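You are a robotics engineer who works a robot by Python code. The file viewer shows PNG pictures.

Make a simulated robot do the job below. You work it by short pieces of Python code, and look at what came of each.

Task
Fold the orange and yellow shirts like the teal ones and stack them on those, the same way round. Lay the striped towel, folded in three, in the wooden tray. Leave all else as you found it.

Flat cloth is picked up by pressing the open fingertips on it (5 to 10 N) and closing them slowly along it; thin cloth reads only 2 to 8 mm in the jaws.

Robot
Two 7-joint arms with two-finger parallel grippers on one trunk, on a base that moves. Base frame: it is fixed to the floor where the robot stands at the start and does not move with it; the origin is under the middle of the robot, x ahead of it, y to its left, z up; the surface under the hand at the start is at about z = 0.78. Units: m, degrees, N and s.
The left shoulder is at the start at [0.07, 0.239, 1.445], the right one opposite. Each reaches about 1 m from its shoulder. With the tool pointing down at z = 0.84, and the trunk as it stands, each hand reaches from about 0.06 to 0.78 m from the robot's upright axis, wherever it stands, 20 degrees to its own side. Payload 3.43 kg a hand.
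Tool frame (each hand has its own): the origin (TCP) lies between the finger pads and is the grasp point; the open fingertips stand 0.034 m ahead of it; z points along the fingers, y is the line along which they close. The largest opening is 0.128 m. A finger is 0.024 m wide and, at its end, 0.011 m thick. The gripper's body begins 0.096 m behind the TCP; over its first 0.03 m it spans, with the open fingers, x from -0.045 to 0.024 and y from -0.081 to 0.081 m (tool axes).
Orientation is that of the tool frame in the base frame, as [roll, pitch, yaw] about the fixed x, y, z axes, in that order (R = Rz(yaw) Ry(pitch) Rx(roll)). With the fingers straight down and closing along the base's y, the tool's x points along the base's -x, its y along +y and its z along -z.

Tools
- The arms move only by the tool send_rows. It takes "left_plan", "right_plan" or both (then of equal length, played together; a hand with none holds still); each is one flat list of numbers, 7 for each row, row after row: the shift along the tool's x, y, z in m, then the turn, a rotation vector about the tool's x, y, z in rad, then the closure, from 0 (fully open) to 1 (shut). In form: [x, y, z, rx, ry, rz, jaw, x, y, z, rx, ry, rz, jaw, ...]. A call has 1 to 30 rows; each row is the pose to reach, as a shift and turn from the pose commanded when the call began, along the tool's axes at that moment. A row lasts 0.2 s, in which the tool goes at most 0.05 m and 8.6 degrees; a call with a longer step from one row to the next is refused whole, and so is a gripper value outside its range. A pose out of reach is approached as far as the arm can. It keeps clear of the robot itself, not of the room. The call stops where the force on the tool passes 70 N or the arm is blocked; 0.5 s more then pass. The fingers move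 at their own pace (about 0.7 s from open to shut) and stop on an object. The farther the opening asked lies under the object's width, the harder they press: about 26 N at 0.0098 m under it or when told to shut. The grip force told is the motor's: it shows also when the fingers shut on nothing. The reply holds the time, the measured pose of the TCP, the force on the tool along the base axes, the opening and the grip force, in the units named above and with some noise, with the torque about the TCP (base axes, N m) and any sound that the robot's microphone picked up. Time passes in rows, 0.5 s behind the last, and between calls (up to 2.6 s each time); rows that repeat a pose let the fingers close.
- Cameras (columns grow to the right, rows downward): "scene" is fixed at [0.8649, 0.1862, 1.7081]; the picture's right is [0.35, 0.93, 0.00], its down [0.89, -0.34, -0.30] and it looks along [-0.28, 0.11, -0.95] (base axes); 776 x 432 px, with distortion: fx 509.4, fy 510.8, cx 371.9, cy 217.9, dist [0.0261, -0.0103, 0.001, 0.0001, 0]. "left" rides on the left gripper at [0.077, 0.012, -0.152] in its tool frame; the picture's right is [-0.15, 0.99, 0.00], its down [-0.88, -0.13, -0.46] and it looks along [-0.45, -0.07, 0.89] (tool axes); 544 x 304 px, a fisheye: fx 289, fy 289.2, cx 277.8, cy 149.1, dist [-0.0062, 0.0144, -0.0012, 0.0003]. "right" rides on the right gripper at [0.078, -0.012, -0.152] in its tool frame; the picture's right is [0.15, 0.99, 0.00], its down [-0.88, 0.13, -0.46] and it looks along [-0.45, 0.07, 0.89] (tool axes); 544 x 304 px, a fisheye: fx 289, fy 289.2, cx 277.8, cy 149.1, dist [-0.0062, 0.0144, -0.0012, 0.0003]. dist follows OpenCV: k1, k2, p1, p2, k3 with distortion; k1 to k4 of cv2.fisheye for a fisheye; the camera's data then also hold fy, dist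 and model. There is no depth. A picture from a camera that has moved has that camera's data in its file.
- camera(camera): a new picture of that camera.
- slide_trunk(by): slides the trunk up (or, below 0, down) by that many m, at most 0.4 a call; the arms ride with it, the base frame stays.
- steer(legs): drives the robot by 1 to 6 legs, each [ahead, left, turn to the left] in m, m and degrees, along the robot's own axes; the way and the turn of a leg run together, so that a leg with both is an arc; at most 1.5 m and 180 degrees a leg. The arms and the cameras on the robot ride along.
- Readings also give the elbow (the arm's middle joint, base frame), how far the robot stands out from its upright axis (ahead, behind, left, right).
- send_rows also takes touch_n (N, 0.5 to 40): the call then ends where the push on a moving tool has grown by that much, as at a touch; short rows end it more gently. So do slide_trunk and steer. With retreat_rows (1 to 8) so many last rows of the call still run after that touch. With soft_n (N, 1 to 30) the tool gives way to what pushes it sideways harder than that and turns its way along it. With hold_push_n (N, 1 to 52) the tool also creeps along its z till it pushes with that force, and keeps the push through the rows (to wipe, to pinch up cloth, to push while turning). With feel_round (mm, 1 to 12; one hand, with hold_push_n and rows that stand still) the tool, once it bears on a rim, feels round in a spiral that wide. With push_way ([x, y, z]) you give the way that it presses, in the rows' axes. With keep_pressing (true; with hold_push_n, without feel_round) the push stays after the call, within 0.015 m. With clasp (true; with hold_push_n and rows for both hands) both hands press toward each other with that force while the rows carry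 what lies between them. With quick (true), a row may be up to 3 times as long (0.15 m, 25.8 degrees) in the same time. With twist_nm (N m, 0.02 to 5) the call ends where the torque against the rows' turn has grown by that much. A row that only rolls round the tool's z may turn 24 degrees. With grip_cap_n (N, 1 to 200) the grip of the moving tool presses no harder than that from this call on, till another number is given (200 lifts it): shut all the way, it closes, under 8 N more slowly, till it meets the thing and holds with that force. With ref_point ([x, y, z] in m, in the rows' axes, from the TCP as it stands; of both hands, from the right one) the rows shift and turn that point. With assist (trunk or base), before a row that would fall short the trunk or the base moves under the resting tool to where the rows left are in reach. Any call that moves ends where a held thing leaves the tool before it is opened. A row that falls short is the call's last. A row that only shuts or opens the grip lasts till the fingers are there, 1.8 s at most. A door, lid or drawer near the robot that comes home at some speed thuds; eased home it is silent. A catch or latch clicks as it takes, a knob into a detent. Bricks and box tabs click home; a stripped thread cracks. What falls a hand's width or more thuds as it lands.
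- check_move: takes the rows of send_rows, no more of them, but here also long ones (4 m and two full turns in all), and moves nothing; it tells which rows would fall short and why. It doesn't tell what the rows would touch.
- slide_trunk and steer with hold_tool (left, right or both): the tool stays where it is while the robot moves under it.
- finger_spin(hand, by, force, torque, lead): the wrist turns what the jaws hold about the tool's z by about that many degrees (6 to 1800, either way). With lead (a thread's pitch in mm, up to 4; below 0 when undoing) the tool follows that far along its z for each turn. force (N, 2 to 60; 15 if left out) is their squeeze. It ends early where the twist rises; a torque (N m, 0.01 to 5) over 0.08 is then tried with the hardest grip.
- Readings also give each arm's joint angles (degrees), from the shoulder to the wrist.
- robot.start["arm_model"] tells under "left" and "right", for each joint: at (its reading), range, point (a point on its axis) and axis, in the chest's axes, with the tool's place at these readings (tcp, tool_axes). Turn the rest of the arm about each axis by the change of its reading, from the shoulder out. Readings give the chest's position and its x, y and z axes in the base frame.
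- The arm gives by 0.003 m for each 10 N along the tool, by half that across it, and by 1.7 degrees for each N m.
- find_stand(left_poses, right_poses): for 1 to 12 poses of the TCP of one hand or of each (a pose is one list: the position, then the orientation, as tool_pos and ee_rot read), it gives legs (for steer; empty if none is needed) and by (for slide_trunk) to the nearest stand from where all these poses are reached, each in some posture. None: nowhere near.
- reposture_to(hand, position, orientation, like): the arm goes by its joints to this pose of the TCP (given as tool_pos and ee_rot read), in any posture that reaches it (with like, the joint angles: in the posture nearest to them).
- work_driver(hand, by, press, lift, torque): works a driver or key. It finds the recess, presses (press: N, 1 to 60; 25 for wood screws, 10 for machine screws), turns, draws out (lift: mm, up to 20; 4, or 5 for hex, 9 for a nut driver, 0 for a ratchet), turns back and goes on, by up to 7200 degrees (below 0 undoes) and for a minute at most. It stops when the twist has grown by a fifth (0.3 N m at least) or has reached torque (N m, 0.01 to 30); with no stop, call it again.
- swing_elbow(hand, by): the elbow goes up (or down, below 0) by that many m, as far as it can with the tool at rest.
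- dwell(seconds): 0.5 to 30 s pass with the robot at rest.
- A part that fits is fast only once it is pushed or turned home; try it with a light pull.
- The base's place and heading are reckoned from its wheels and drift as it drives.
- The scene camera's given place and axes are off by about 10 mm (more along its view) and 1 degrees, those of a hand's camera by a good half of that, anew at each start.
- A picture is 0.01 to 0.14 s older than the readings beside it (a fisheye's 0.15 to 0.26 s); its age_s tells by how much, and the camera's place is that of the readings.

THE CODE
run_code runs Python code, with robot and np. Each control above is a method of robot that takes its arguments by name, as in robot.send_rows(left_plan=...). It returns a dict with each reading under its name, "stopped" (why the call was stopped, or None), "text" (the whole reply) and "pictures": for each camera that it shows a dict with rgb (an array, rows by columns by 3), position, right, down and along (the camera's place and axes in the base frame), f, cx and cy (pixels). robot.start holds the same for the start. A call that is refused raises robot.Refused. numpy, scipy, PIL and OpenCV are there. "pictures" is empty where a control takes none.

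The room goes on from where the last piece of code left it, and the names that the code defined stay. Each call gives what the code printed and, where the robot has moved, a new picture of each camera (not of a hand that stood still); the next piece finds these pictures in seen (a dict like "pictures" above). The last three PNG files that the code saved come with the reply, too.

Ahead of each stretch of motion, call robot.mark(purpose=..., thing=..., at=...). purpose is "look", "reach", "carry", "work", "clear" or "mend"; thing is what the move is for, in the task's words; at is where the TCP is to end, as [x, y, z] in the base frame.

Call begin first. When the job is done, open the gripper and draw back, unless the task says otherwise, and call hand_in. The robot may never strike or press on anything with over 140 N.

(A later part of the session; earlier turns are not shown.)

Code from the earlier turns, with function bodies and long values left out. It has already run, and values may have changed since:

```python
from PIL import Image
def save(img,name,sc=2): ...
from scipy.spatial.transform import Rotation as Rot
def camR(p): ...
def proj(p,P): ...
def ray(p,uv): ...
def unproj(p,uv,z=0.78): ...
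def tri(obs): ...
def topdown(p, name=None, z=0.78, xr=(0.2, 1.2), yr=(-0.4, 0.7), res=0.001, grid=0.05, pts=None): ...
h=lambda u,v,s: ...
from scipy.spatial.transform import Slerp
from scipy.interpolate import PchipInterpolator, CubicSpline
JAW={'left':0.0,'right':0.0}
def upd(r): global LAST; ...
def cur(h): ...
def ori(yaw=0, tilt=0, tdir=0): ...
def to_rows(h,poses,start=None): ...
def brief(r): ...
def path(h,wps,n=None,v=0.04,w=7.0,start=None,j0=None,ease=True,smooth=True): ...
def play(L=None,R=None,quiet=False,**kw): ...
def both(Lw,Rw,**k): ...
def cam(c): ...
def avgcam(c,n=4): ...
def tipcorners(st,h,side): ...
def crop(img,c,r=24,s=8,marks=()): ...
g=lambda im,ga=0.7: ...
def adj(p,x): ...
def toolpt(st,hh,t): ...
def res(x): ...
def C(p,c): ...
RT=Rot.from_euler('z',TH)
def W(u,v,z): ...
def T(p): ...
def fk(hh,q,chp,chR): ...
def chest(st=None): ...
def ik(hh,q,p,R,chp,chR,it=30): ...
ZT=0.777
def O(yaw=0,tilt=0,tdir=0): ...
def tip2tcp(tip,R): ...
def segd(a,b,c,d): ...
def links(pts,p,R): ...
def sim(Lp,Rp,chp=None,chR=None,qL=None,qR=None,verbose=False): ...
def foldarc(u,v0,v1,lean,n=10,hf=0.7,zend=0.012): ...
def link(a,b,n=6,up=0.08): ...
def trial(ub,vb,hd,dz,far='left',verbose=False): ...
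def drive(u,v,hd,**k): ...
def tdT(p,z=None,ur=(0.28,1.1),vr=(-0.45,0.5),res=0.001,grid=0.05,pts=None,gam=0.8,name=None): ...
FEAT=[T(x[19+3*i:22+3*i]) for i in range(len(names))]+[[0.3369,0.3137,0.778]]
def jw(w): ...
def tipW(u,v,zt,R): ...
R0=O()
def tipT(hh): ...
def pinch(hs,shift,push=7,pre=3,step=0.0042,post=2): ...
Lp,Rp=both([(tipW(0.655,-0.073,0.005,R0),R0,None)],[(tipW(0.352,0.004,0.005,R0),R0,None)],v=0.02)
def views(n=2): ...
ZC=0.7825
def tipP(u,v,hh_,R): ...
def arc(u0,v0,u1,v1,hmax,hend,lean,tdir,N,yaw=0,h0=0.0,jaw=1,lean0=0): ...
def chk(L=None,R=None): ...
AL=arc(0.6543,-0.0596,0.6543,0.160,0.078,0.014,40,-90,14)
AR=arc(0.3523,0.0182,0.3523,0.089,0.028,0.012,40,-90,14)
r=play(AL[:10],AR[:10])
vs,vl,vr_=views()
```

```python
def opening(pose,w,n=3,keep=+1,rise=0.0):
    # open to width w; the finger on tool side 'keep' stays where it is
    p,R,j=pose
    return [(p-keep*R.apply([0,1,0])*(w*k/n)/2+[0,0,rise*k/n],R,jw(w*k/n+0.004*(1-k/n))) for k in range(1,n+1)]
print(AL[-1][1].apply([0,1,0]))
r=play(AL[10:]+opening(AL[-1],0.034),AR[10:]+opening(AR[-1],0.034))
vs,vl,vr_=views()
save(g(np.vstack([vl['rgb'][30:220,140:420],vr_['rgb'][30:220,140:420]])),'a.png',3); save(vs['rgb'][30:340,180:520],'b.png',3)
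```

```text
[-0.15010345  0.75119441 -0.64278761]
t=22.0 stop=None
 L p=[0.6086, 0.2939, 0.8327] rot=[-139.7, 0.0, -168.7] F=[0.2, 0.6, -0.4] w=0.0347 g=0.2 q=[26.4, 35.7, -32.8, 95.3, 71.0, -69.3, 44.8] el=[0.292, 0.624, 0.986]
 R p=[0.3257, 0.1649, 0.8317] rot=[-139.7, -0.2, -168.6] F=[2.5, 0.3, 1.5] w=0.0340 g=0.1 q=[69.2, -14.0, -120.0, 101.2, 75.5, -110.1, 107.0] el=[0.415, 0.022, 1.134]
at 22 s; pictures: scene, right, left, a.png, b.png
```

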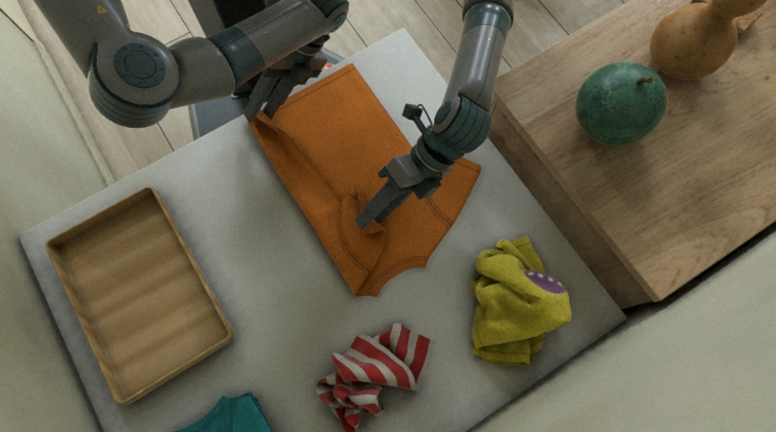

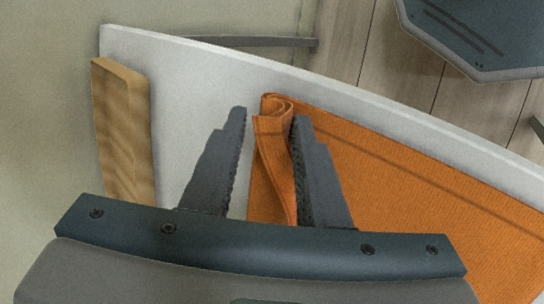

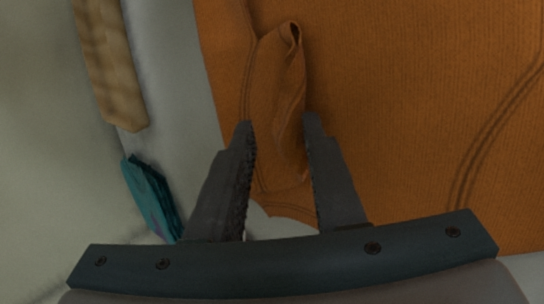

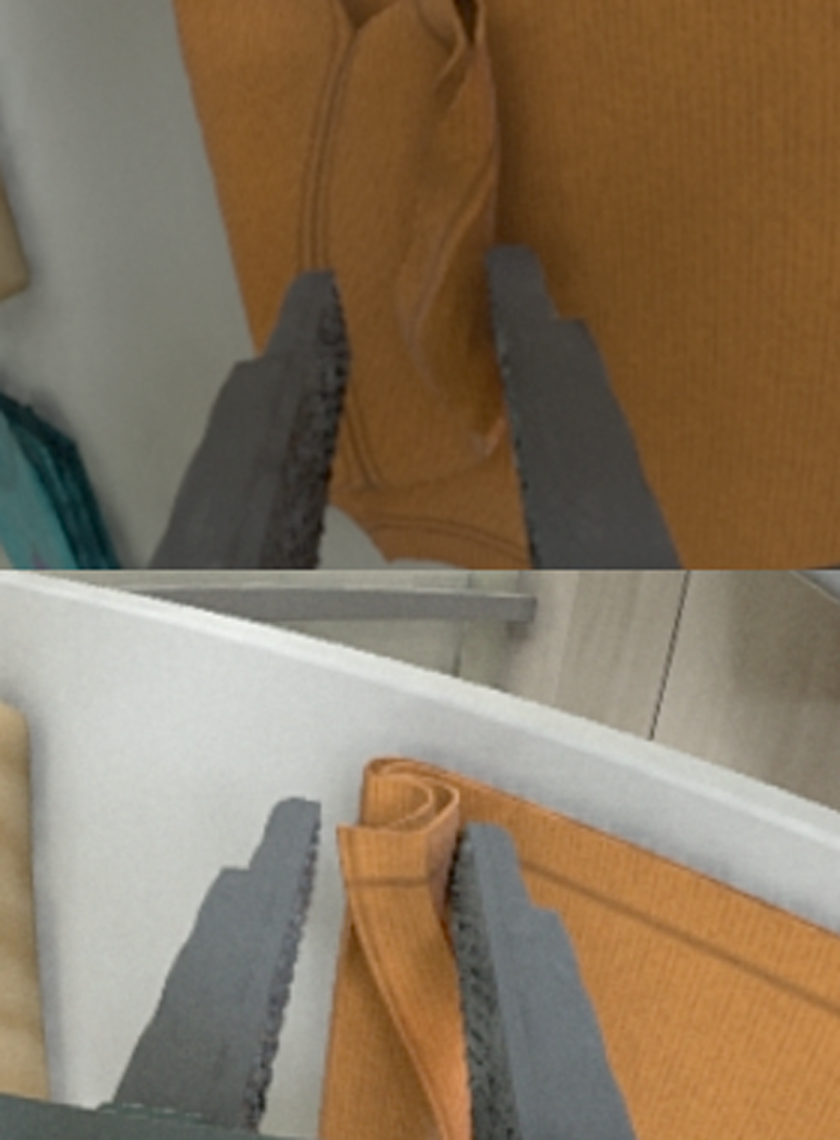

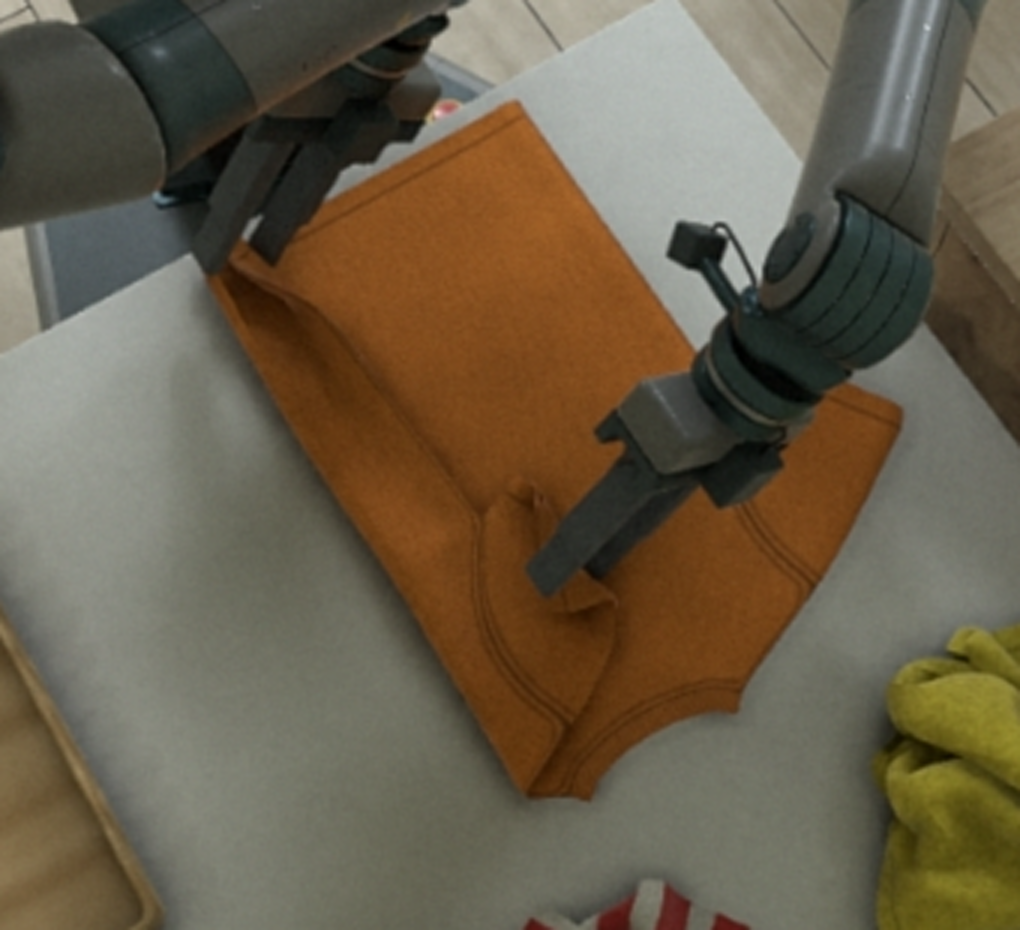

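```python
def fing(u,v,hh_,R,w,side):
    # TCP such that the inner-face tip of the finger on tool side 'side' is at (u,v,h)
    return W(u,v,ZC+hh_)-R.apply([0,side*w/2,0.034])
w=0.034;J=jw(w)
def sweepwps(u,lst,tdir,side,w=0.034,yaw=0):
    return [(fing(u,v,hh_,O(yaw,ln,tdir),w,side),O(yaw,ln,tdir),jw(w)) for v,hh_,ln in lst]
Lw=sweepwps(0.652,[(0.122,0.026,22),(0.122,0.012,6),(0.16,0.011,0),(0.215,0.011,0),(0.25,0.03,0)],-90,-1)+[(tipP(0.655,0.358,0.05,R0),R0,J)]
Rw=sweepwps(0.354,[(0.056,0.027,22),(0.058,0.015,6),(0.09,0.013,0),(0.135,0.012,0),(0.17,0.03,0)],-90,-1)+[(tipP(0.352,0.288,0.05,R0),R0,J)]
def multi(hh,wps,ns,start=None,j0=None):
    """smooth path through waypoints, ns[i] rows for the i-th stretch"""
    p0,Rs0=start if start is not None else cur(hh)
    Ps=np.array([p0]+[w_[0] for w_ in wps]); Rs=[Rs0]; Js=[JAW[hh] if j0 is None else j0]
    for _,R,j in wps: Rs.append(R if R is not None else Rs[-1]); Js.append(j if j is not None else Js[-1])
    s=np.r_[0,np.cumsum(ns)]; t=np.arange(1,s[-1]+1)
    fp=PchipInterpolator(s,Ps) if len(s)>2 else (lambda t:Ps[0]+(Ps[1]-Ps[0])*(np.asarray(t)[:,None]/s[-1]))
    fr=Slerp(s,Rot.concatenate(Rs)); PP=fp(t)
    out=[(PP[i],fr(t[i]),float(np.interp(t[i],s,Js))) for i in range(len(t))]
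    pp=[p0]+[o[0] for o in out];RR=[Rs0]+[o[1] for o in out]
    ms=max(np.linalg.norm(pp[i+1]-pp[i]) for i in range(len(out))); mr=max(np.degrees((RR[i].inv()*RR[i+1]).magnitude()) for i in range(len(out)))
    if ms>0.0495 or mr>8.5: print('TOO FAST',hh,round(ms,4),round(mr,1))
    return out
ns=[3,2,3,3,2,4]
Lp=multi('left',Lw,ns);Rp=multi('right',Rw,ns)
chk(Lp,Rp); print(sim(Lp,Rp)[0])
robot.mark(purpose='work',thing='orange shirt',at=list(Lw[-1][0]))
r=play(Lp,Rp)
vs,vl,vr_=views()
tdT(vs,pts=FEAT,name='a.png',ur=(0.28,0.85),vr=(-0.05,0.45),res=0.0006)
tdT(vl,pts=FEAT,name='b.png',ur=(0.52,0.8),vr=(0.0,0.45),res=0.0004,grid=0.02)
tdT(vr_,pts=FEAT,name='c.png',ur=(0.28,0.5),vr=(0.0,0.4),res=0.0004,grid=0.02)
```

```text
every row is in reach
{'eL': 0.0, 'eR': 0.0, 'gap': 0.123, 'wall': 0.133, 'back': 0.355, 'lim': 5.966, 'body': 0.104}
t=26.0 stop=None
 L p=[0.573, 0.4784, 0.867] rot=[179.9, 0.1, -168.8] F=[0.2, 0.0, -0.5] w=0.0347 g=0.0 q=[37.6, 49.5, -44.3, 104.2, 59.6, -98.1, 57.1] el=[0.315, 0.697, 1.075]
 R p=[0.2884, 0.3511, 0.8668] rot=[-180.0, 0.0, -168.7] F=[0.1, -0.7, 0.4] w=0.0340 g=0.0 q=[68.2, -15.7, -105.7, 104.9, 67.0, -86.7, 106.2] el=[0.412, 0.038, 1.137]
at 26 s; pictures: scene, right, left, a.png, b.png, c.png
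```

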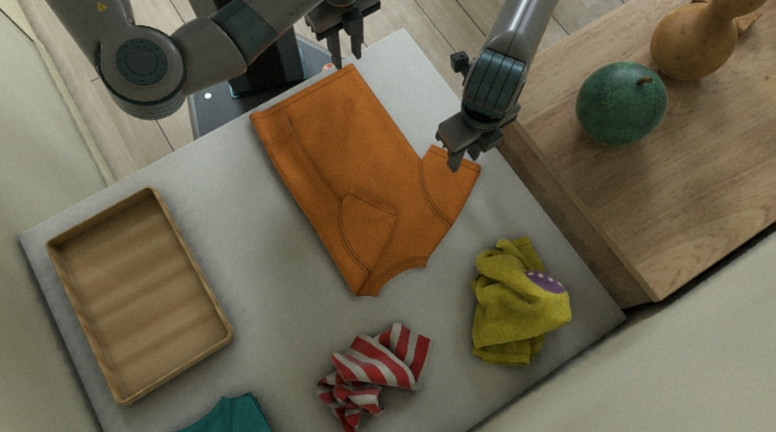

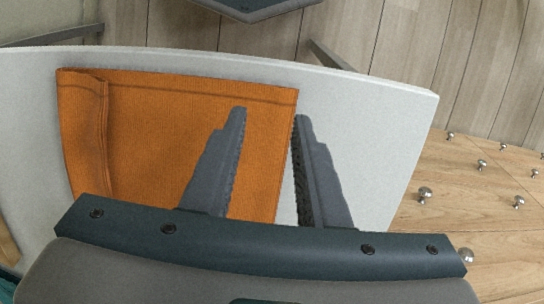

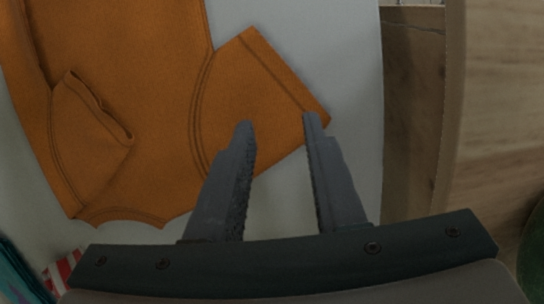

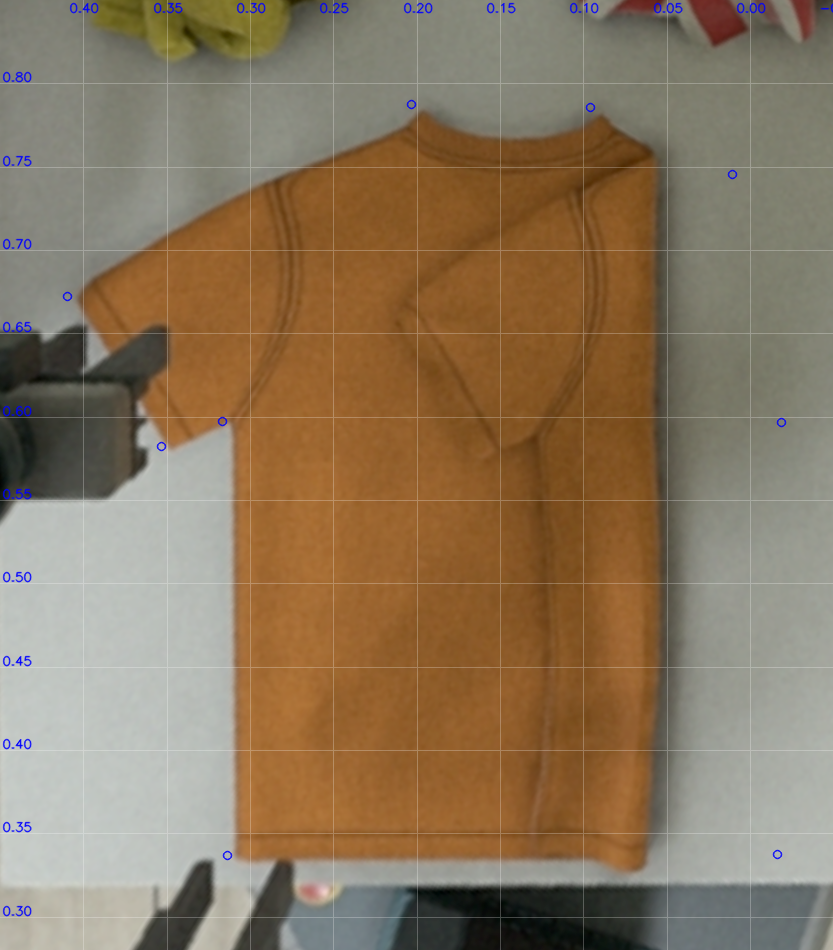

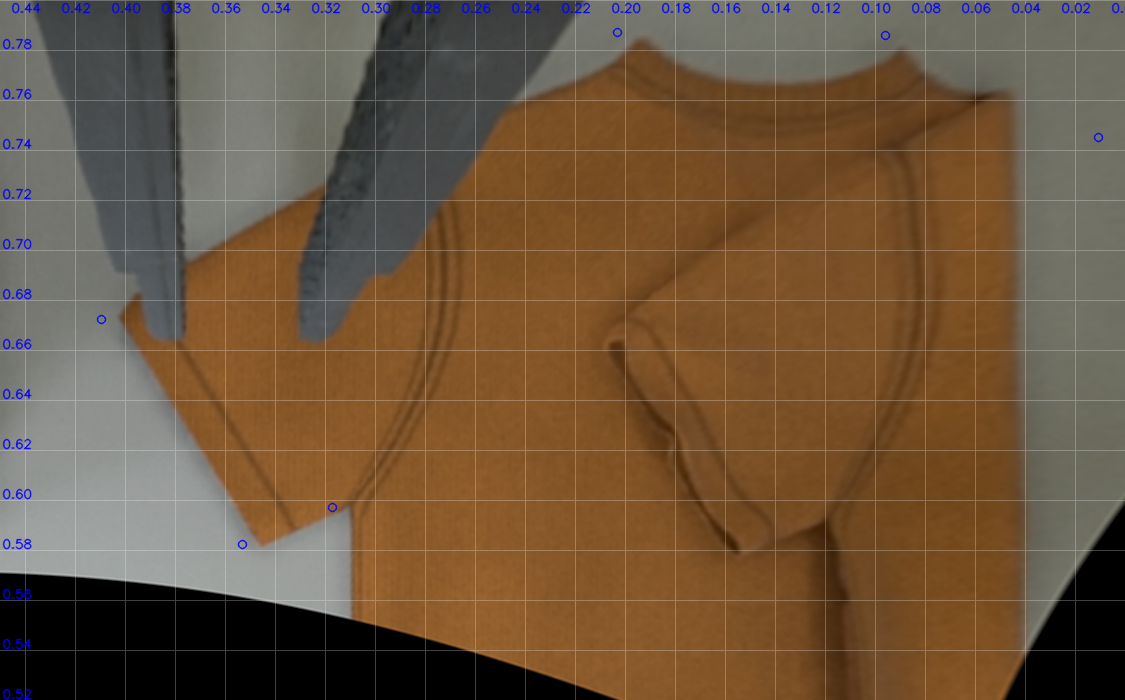

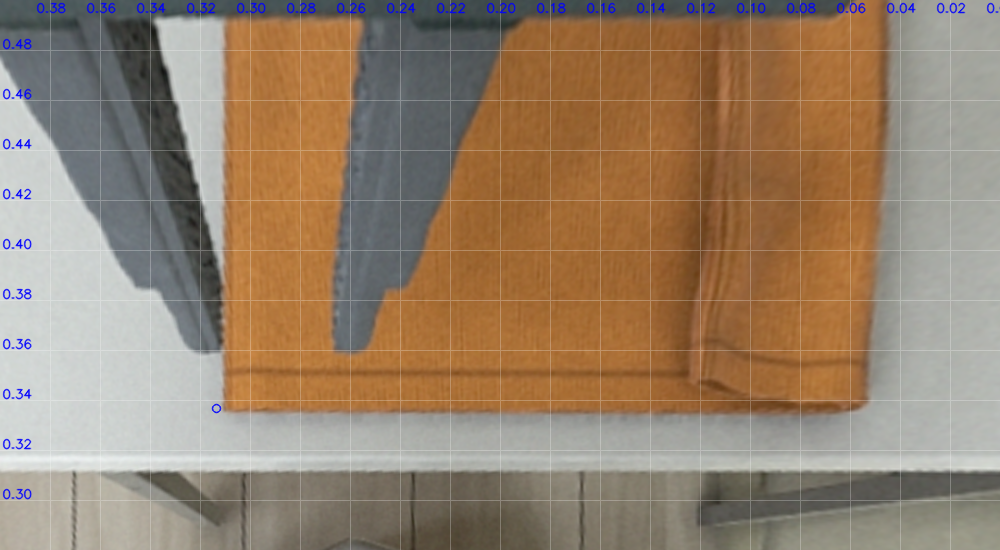

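```python
robot.mark(purpose='reach',thing='orange shirt',at=list(tipP(0.654,0.3645,0.0,R0)))
Lp,Rp=both([(tipP(0.654,0.3645,0.0005,R0),R0,None)],[(tipP(0.352,0.2885,0.0005,R0),R0,None)],v=0.02)
r=play(Lp,Rp,quiet=True); print(tipT('left'),tipT('right'),r['left_ft_force'],r['right_ft_force'])
robot.mark(purpose='work',thing='orange shirt',at=list(tipP(0.654,0.347,0.0,R0)))
r=pinch(['left','right'],{'left':[0,-0.018,0],'right':[0,-0.017,0]},pre=2,post=1)
vs,vl,vr_=views()
tdT(vs,pts=FEAT,name='a.png',ur=(0.28,0.85),vr=(-0.05,0.45),res=0.0006)
```

```text
[0.65378794 0.36508648 0.00670021] [0.35217454 0.28813655 0.00590005] [-0.3, -0.4, 1.2] [-0.3, 0.0, 2.8]
t=30.1 stop=None
 L p=[0.5735, 0.4695, 0.8164] rot=[179.7, -0.1, -168.6] F=[0.1, 2.8, 7.9] w=0.0036 g=26.4 q=[34.9, 46.7, -46.1, 99.6, 55.6, -93.7, 55.6] el=[0.311, 0.682, 1.053]
 R p=[0.2919, 0.3363, 0.8164] rot=[-180.0, 0.2, -168.6] F=[-0.3, 1.6, 7.5] w=0.0040 g=26.3 q=[64.4, -13.4, -109.9, 102.5, 62.3, -83.3, 103.9] el=[0.404, 0.021, 1.108]
left tip [0.6543 0.3482 0.0054]
right tip [0.3523 0.2726 0.0054]
at 30 s; pictures: scene, right, left, a.png
```

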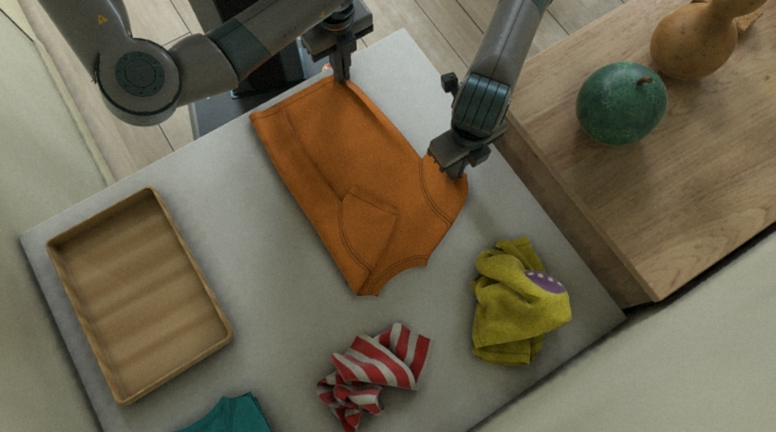

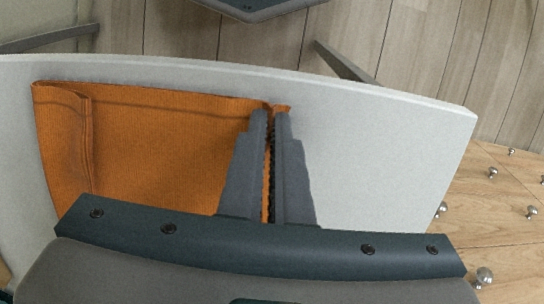

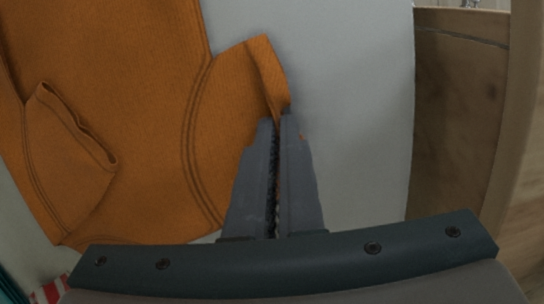

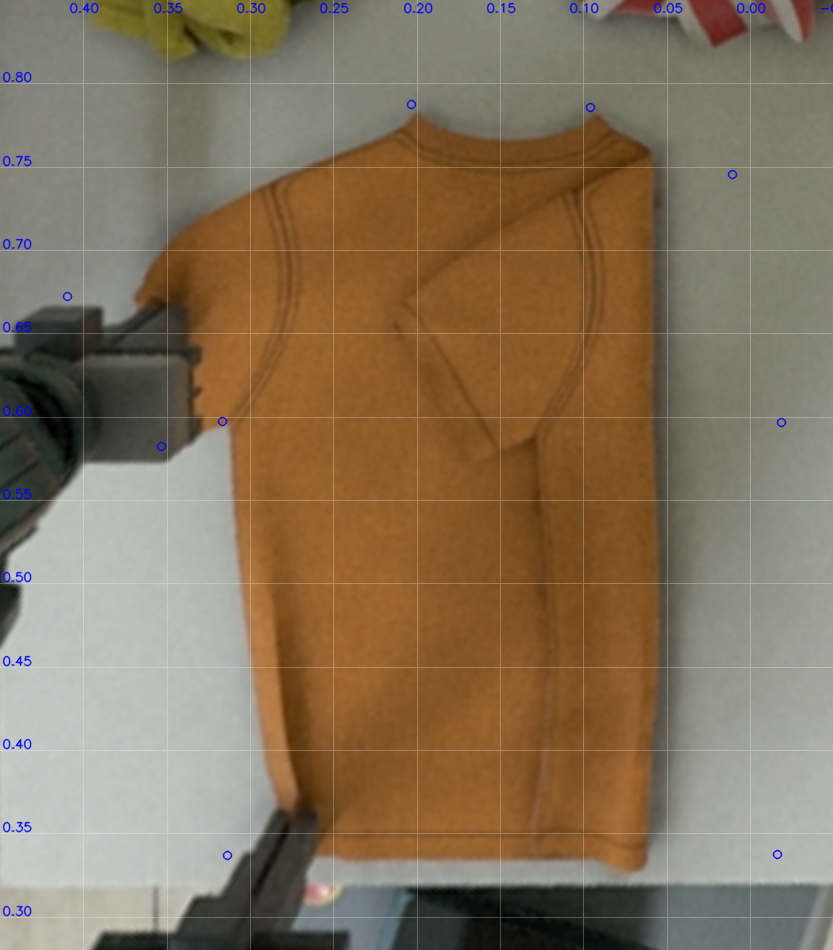

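```python
AL=arc(0.6543,0.3482,0.6543,0.136,0.076,0.021,38,90,14)
AR=arc(0.3523,0.2726,0.3523,0.210,0.028,0.012,38,90,14)
AL2=AL+opening(AL[-1],0.034,keep=-1);AR2=AR+opening(AR[-1],0.034,keep=-1)
chk(AL2,AR2); print(sim(AL2,AR2,verbose=True)[0])
```

```text
every row is in reach
0 gap 0.155 [ 36.  46. -47.  99.  55. -96.  56.] [0.44 0.6  1.05] [  65.  -12. -109.  103.   63.  -82.  103.] [ 0.4  -0.07  1.11]
1 gap 0.157 [  39.   45.  -48.  100.   55. -100.   58.] [0.45 0.59 1.06] [  66.  -11. -109.  105.   62.  -80.  103.] [ 0.4  -0.08  1.11]
2 gap 0.156 [  41.   43.  -50.  101.   55. -104.   60.] [0.47 0.58 1.06] [  66.   -9. -108.  107.   61.  -78.  104.] [ 0.4  -0.09  1.12]
3 gap 0.154 [  45.   41.  -53.  101.   55. -107.   63.] [0.48 0.56 1.07] [  66.   -6. -108.  110.   61.  -76.  103.] [ 0.4  -0.11  1.12]
4 gap 0.151 [  50.   39.  -58.  100.   56. -110.   67.] [0.5  0.54 1.08] [  66.   -3. -107.  112.   59.  -74.  103.] [ 0.4  -0.13  1.12]
5 gap 0.149 [  56.   36.  -65.   97.   58. -111.   71.] [0.52 0.51 1.1 ] [  66.    0. -107.  115.   58.  -71.  102.] [ 0.39 -0.16  1.11]
6 gap 0.148 [  61.   32.  -71.   94.   60. -112.   74.] [0.54 0.47 1.12] [  65.    3. -106.  117.   57.  -68.  101.] [ 0.38 -0.18  1.11]
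7 gap 0.147 [  64.   27.  -77.   89.   62. -112.   76.] [0.55 0.44 1.13] [  65.    7. -106.  118.   56.  -64.   99.] [ 0.37 -0.2   1.1 ]
8 gap 0.147 [  66.   22.  -81.   84.   62. -112.   77.] [0.56 0.4  1.13] [  64.   10. -106.  119.   55.  -61.   97.] [ 0.36 -0.23  1.1 ]
9 gap 0.148 [  67.   17.  -84.   78.   62. -113.   77.] [0.56 0.36 1.13] [  63.   13. -106.  119.   54.  -57.   94.] [ 0.35 -0.24  1.09]
10 gap 0.150 [  66.   13.  -86.   72.   61. -113.   76.] [0.55 0.33 1.13] [  61.   15. -106.  119.   54.  -53.   92.] [ 0.33 -0.26  1.09]
11 gap 0.151 [  66.   10.  -87.   66.   60. -112.   75.] [0.54 0.3  1.12] [  60.   17. -106.  119.   54.  -49.   89.] [ 0.32 -0.27  1.08]
12 gap 0.152 [  65.    7.  -88.   61.   58. -112.   73.] [0.53 0.28 1.11] [  60.   19. -106.  118.   54.  -46.   87.] [ 0.32 -0.28  1.08]
13 gap 0.153 [  64.    4.  -88.   57.   57. -112.   71.] [0.53 0.27 1.11] [  59.   20. -106.  117.   54.  -44.   86.] [ 0.31 -0.28  1.07]
14 gap 0.153 [  65.    5.  -89.   58.   58. -112.   72.] [0.53 0.28 1.11] [  59.   19. -106.  118.   54.  -45.   86.] [ 0.31 -0.28  1.07]
15 gap 0.153 [  65.    6.  -89.   60.   59. -113.   73.] [0.53 0.28 1.12] [  59.   19. -106.  118.   54.  -45.   87.] [ 0.31 -0.28  1.07]
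16 gap 0.153 [  66.    7.  -90.   61.   60. -113.   74.] [0.54 0.29 1.12] [  59.   18. -106.  118.   54.  -46.   88.] [ 0.32 -0.27  1.07]
{'eL': 0.0, 'eR': 0.0, 'gap': 0.147, 'wall': 0.085, 'back': 0.356, 'lim': 2.416, 'body': 0.103}
at 30 s; pictures: scene
```

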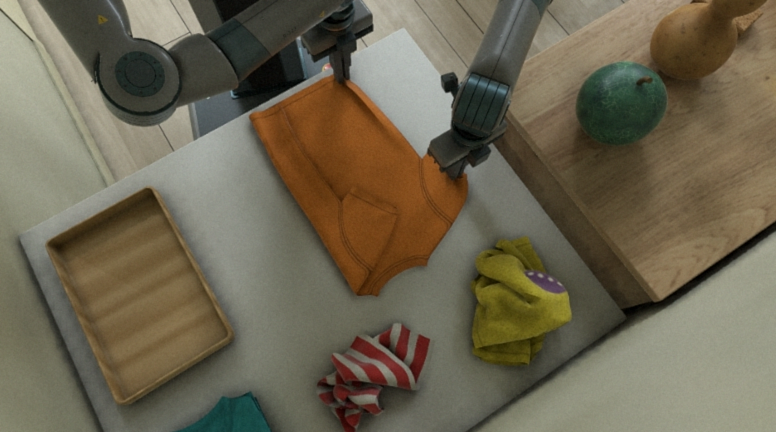

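```python
robot.mark(purpose='work',thing='orange shirt',at=list(AL[-1][0]))
r=play(AL2,AR2)
vs,vl,vr_=views(1)
save(g(np.vstack([vl['rgb'][30:220,140:420],vr_['rgb'][30:220,140:420]])),'b.png',3)
Lw=sweepwps(0.652,[(0.174,0.033,22),(0.174,0.019,6),(0.136,0.018,0),(0.085,0.019,0),(0.07,0.06,0)],90,1)
Rw=sweepwps(0.354,[(0.243,0.027,22),(0.241,0.015,6),(0.209,0.013,0),(0.166,0.013,0),(0.135,0.06,0)],90,1)
ns=[3,2,3,3,2]
Lp=multi('left',Lw,ns);Rp=multi('right',Rw,ns)
chk(Lp,Rp)
r=play(Lp,Rp)
vs,vl,vr_=views()
tdT(vs,pts=FEAT,name='a.png',ur=(0.28,0.85),vr=(-0.05,0.45),res=0.0006)
```

```text
t=34.6 stop=None
 L p=[0.6158, 0.2533, 0.8392] rot=[142.2, -0.1, -168.8] F=[2.0, 0.0, -0.1] w=0.0343 g=0.0 q=[73.0, 7.0, -104.8, 63.5, 74.1, -104.7, 78.8] el=[0.489, 0.385, 1.161]
 R p=[0.3066, 0.2663, 0.8292] rot=[142.0, -0.3, -168.8] F=[-2.6, 0.1, 0.6] w=0.0343 g=0.0 q=[57.5, 18.4, -103.9, 118.6, 53.2, -47.6, 86.9] el=[0.359, -0.209, 1.064]
every row is in reach
t=37.8 stop=None
 L p=[0.6286, 0.1805, 0.8761] rot=[-180.0, 0.0, -168.6] F=[0.2, -0.2, 0.2] w=0.0343 g=0.0 q=[72.9, 20.5, -91.0, 83.8, 74.5, -81.4, 82.7] el=[0.487, 0.484, 1.174]
 R p=[0.3238, 0.1853, 0.876] rot=[179.7, 0.1, -168.7] F=[0.0, -0.5, 0.3] w=0.0343 g=0.0 q=[72.7, 7.0, -106.8, 124.0, 64.8, -84.4, 102.8] el=[0.428, -0.133, 1.159]
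at 38 s; pictures: scene, right, left, b.png, a.png
```

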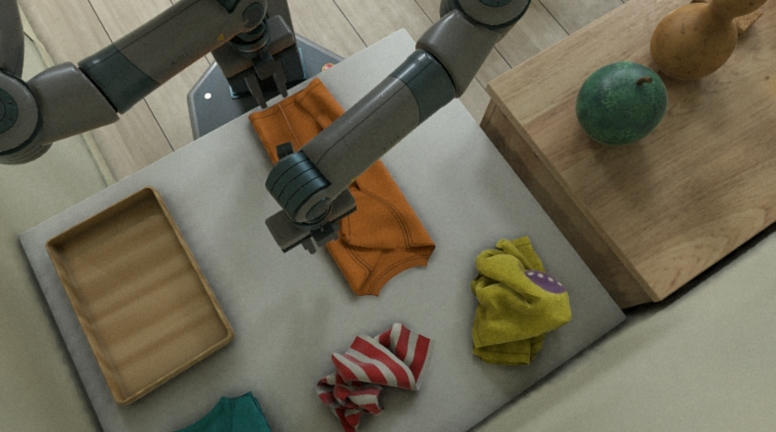

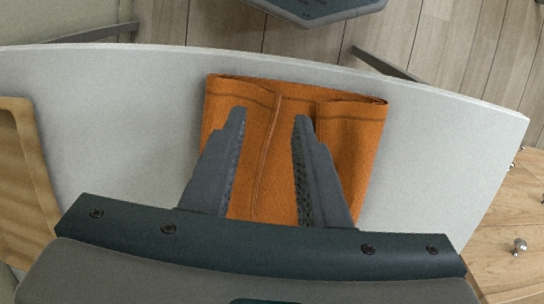

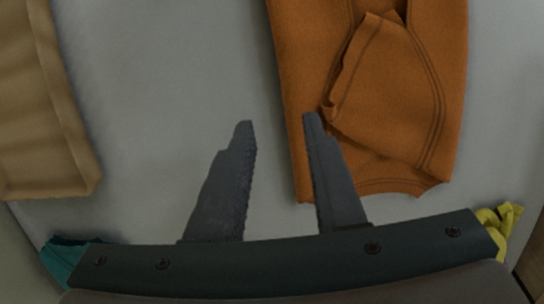

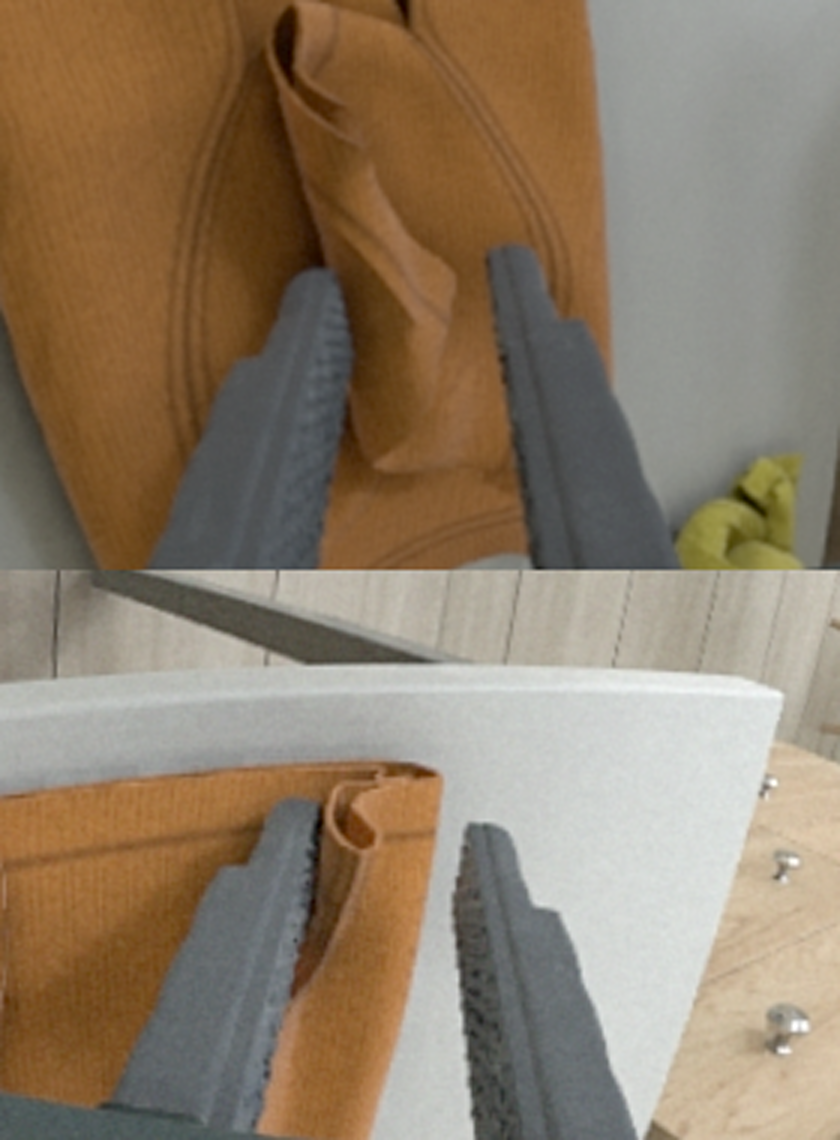

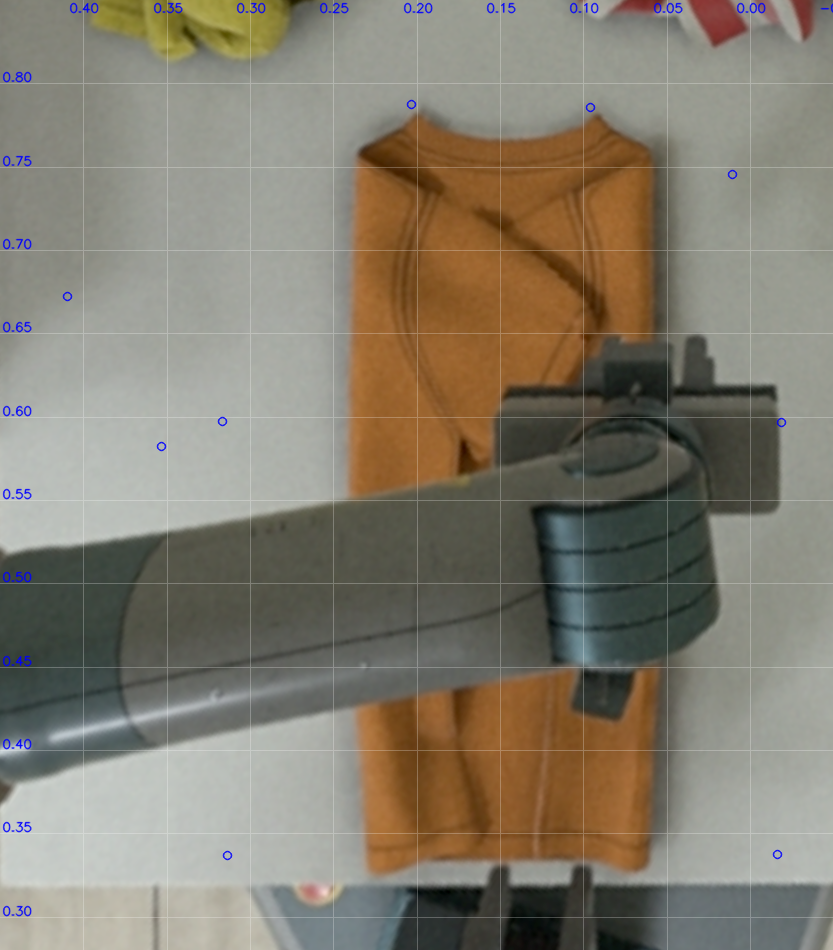

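```python
save(g(vl['rgb'][0:220,240:500]),'b.png',4)
robot.mark(purpose='reach',thing='orange shirt',at=list(tipP(0.745,0.22,0.04,R0)))
r=drive(0.035,0.15,0)
RL=O(-90);RR=O(90)
print(RL.apply([1,0,0]),RR.apply([1,0,0]))
Lw=[(tipP(0.742,0.221,0.045,RL),RL,jw(0.036))];Rw=[(tipP(0.55,0.07,0.07,O(45)),O(45),None),(tipP(0.742,0.072,0.045,RR),RR,jw(0.036))]
Lp=path('left',Lw,w=8);Rp=path('right',Rw,w=8,v=0.045)
n=max(len(Lp),len(Rp));Lp=Lp+[Lp[-1]]*(n-len(Lp));Rp=Rp+[Rp[-1]]*(n-len(Rp))
print(n);chk(Lp,Rp); print(sim(Lp,Rp)[0])
vs,vl,vr_=views()
tdT(vs,pts=FEAT,name='a.png',ur=(0.28,0.85),vr=(-0.05,0.45),res=0.0006)
```

```text
t=39.4 stop=None
 L p=[0.6212, 0.3496, 0.876] rot=[-180.0, 0.0, -151.2] F=[0.8, 0.0, 0.2] w=0.0343 g=0.1 q=[72.9, 20.5, -91.0, 83.8, 74.5, -81.4, 82.7] el=[0.395, 0.598, 1.174]
 R p=[0.3286, 0.2637, 0.8761] rot=[179.8, 0.0, -151.3] F=[-0.1, -0.1, 0.6] w=0.0343 g=0.0 q=[72.7, 6.9, -106.9, 123.9, 64.9, -84.5, 102.8] el=[0.523, -0.008, 1.159]
base [0.0369 0.1562 0.    ] -0.5 [0.69, 0.3, 0.43, 0.34]
[-0.19594614  0.98061466  0.        ] [ 0.19594614 -0.98061466  0.        ]
15
every row is in reach
{'eL': 0.0, 'eR': 0.0, 'gap': 0.037, 'wall': 0.126, 'back': 0.231, 'lim': 20.947, 'body': 0.132}
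at 39 s; pictures: scene, right, left, b.png, a.png
```

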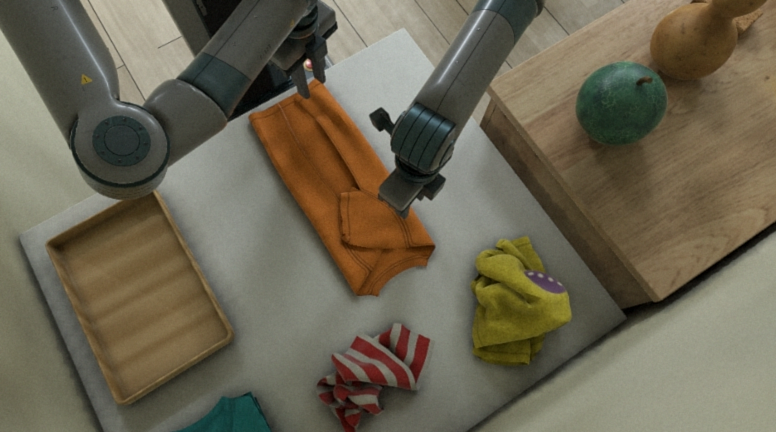

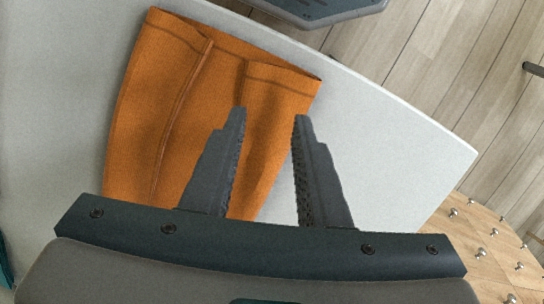

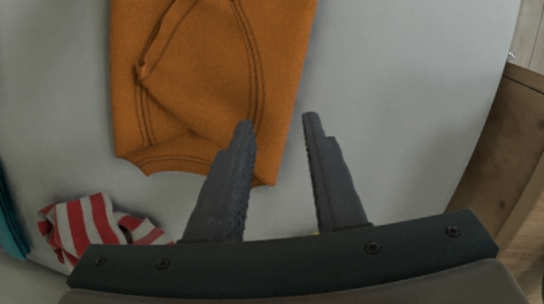

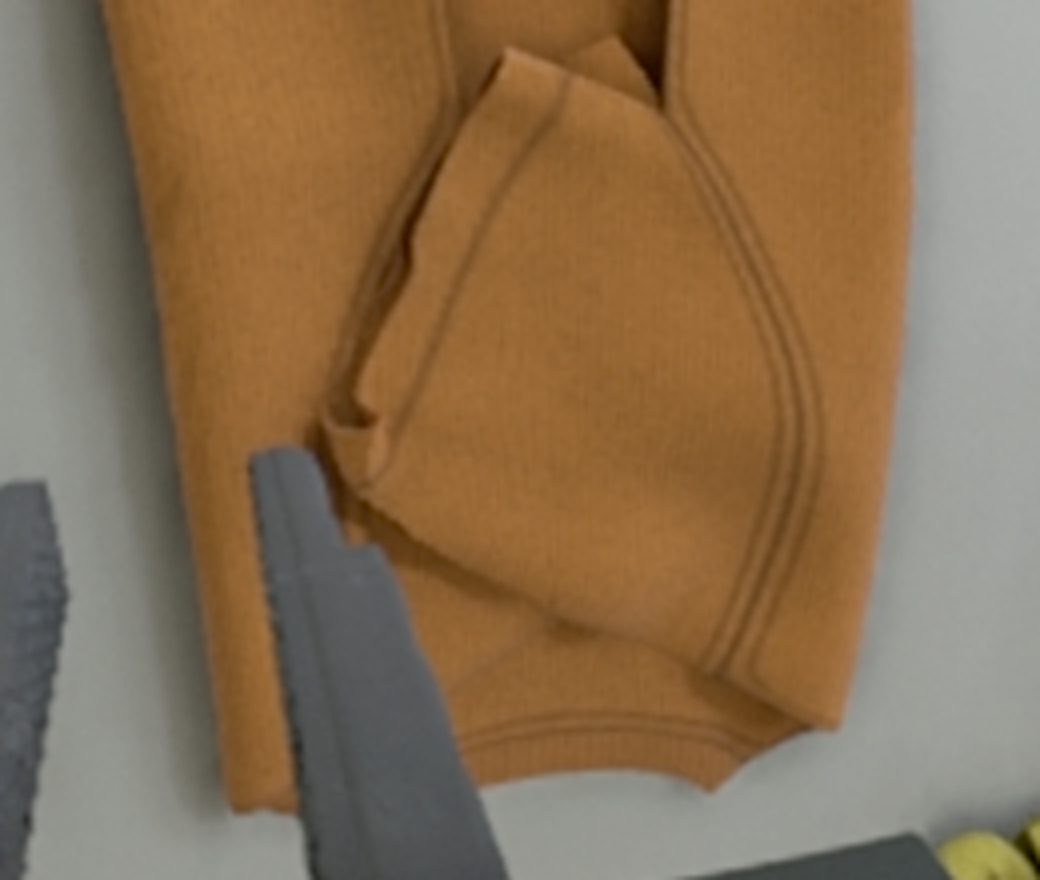

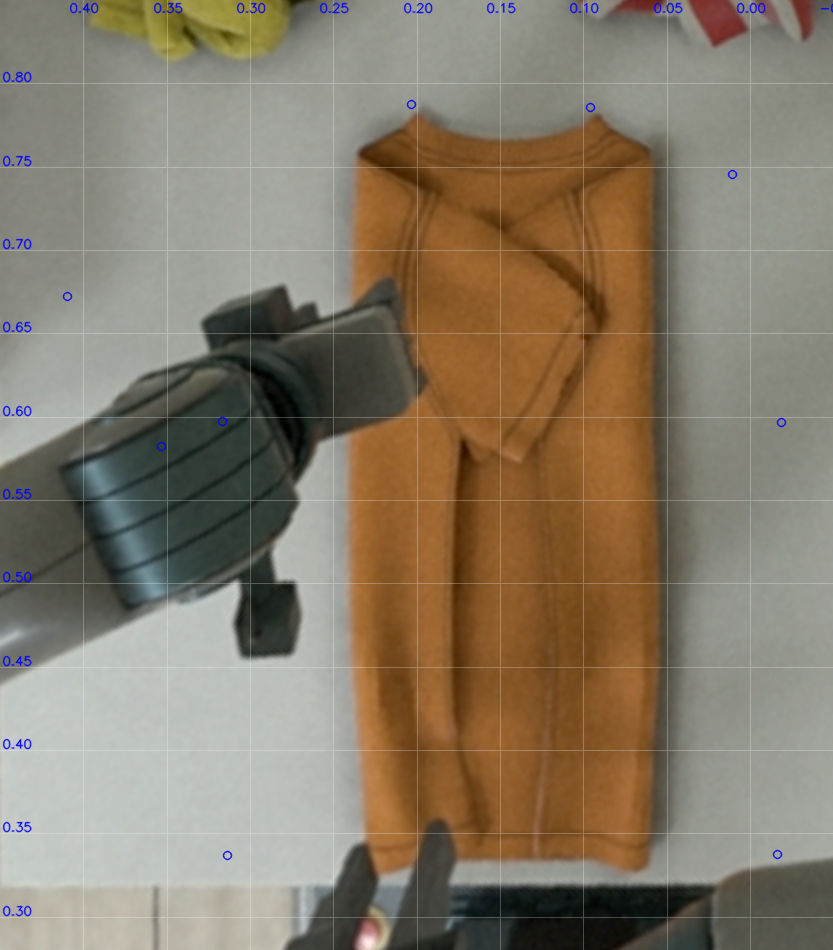

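```python
r=play(Lp,Rp)
vs,vl,vr_=views()
a=tdT(vl,pts=FEAT,ur=(0.62,0.82),vr=(0.1,0.3),res=0.0003,grid=0.02,z=0.784)
b=tdT(vr_,pts=FEAT,ur=(0.62,0.82),vr=(0.0,0.2),res=0.0003,grid=0.02,z=0.784)
Image.fromarray(np.hstack([a,b])).save('a.png')
```

```text
t=42.8 stop=None
 L p=[0.6844, 0.3622, 0.8616] rot=[-179.9, 0.1, 101.2] F=[-0.3, 0.8, -0.1] w=0.0343 g=0.0 q=[76.1, 14.5, -96.6, 66.0, 81.4, -75.3, -36.1] el=[0.419, 0.558, 1.1909]
 R p=[0.7135, 0.2153, 0.8609] rot=[180.0, -0.2, -78.5] F=[0.0, -0.7, 0.3] w=0.0343 g=0.1 q=[80.8, 13.6, -106.2, 65.9, 88.7, -69.5, -36.9] el=[0.542, -0.056, 1.219]
at 43 s; pictures: scene, right, left, a.png
```

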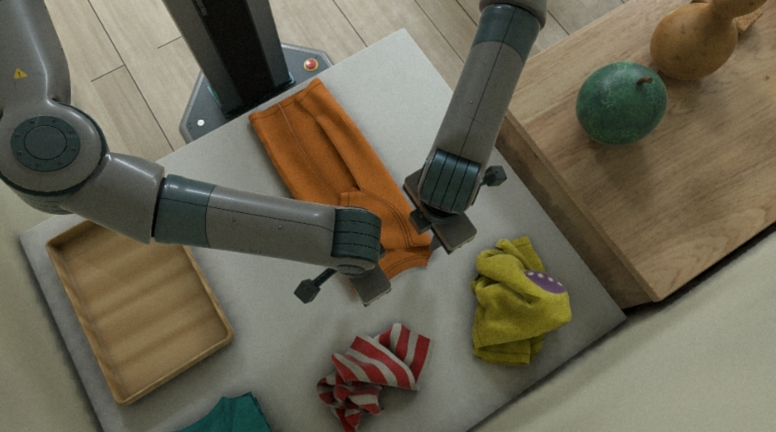

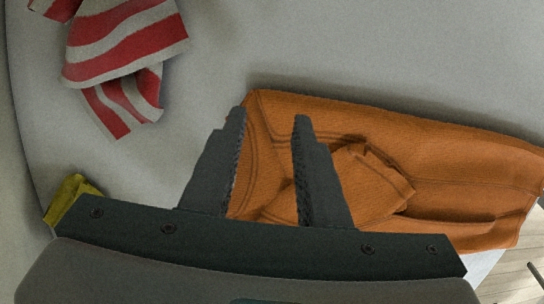

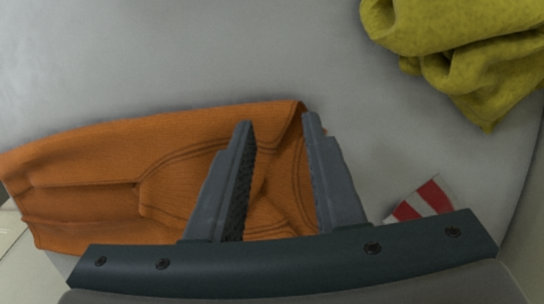

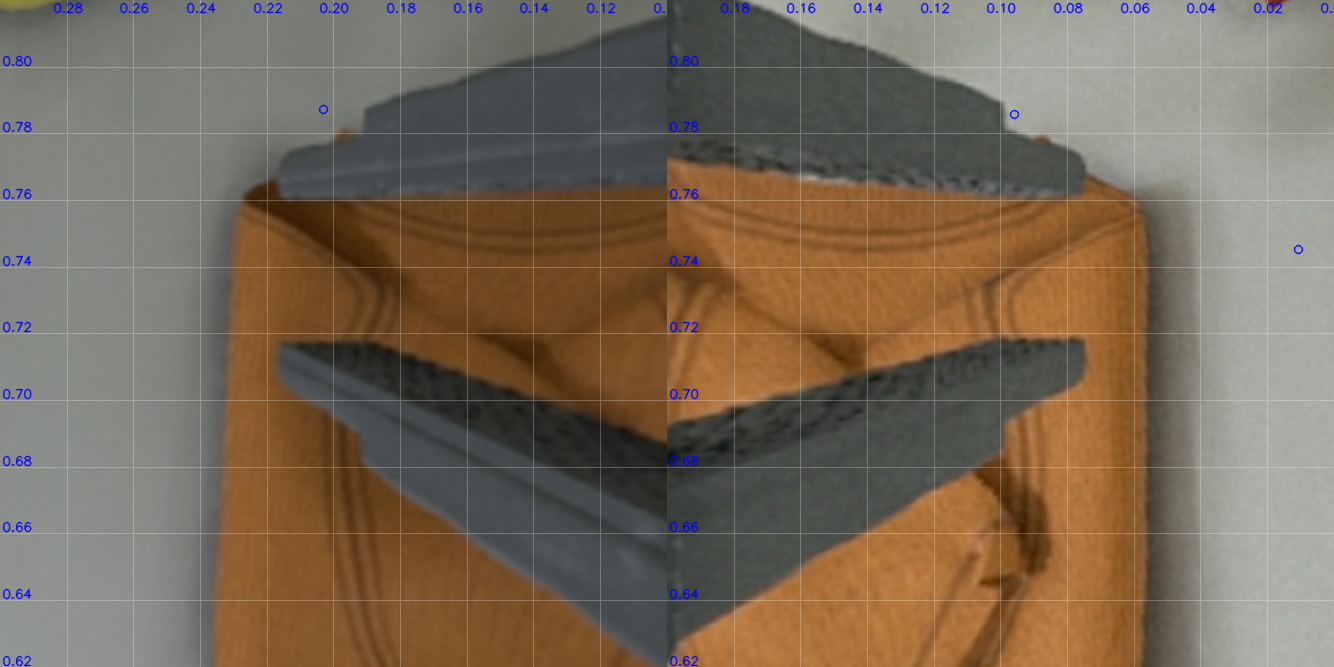

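```python
JAW['left']=JAW['right']=jw(0.0343)
RLp=O(-90,2,180);RRp=O(90,2,180)
robot.mark(purpose='reach',thing='orange shirt',at=list(tipP(0.733,0.217,0.002,RLp)))
Lp,Rp=both([(tipP(0.733,0.217,0.003,RLp),RLp,None)],[(tipP(0.733,0.071,0.003,RRp),RRp,None)],v=0.02)
r=play(Lp,Rp,quiet=True); print(tipT('left'),tipT('right'),r['left_ft_force'],r['right_ft_force'])
robot.mark(purpose='work',thing='orange shirt',at=list(tipP(0.718,0.217,0.0,RLp)))
r=pinch(['left','right'],{'left':[-0.016,0,0],'right':[-0.016,0,0]},pre=2,post=1)
vs,vl,vr_=views()
tdT(vs,pts=FEAT,name='a.png',ur=(0.28,0.85),vr=(-0.05,0.45),res=0.0006)
save(g(np.vstack([vl['rgb'][40:240,100:440],vr_['rgb'][40:240,100:440]])),'b.png',3)
```

```text
[0.73340879 0.21634584 0.00891502] [0.73317918 0.07112787 0.00951698] [0.6, 0.6, 1.9] [-0.6, -0.1, 1.4]
t=46.7 stop=None
 L p=[0.6628, 0.3524, 0.8187] rot=[-178.4, -0.1, 101.3] F=[2.5, -0.1, 6.0] w=0.0043 g=26.1 q=[72.3, 13.8, -96.9, 65.7, 79.6, -73.9, -35.1] el=[0.412, 0.551, 1.162]
 R p=[0.6908, 0.2115, 0.818] rot=[178.2, 0.2, -78.8] F=[1.9, 0.8, 6.0] w=0.0056 g=4.8 q=[77.4, 13.5, -107.5, 65.8, 88.2, -67.2, -36.2] el=[0.537, -0.056, 1.193]
left tip [0.7181 0.2158 0.0077]
right tip [0.7178 0.0722 0.007 ]
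at 47 s; pictures: scene, right, left, a.png, b.png
```

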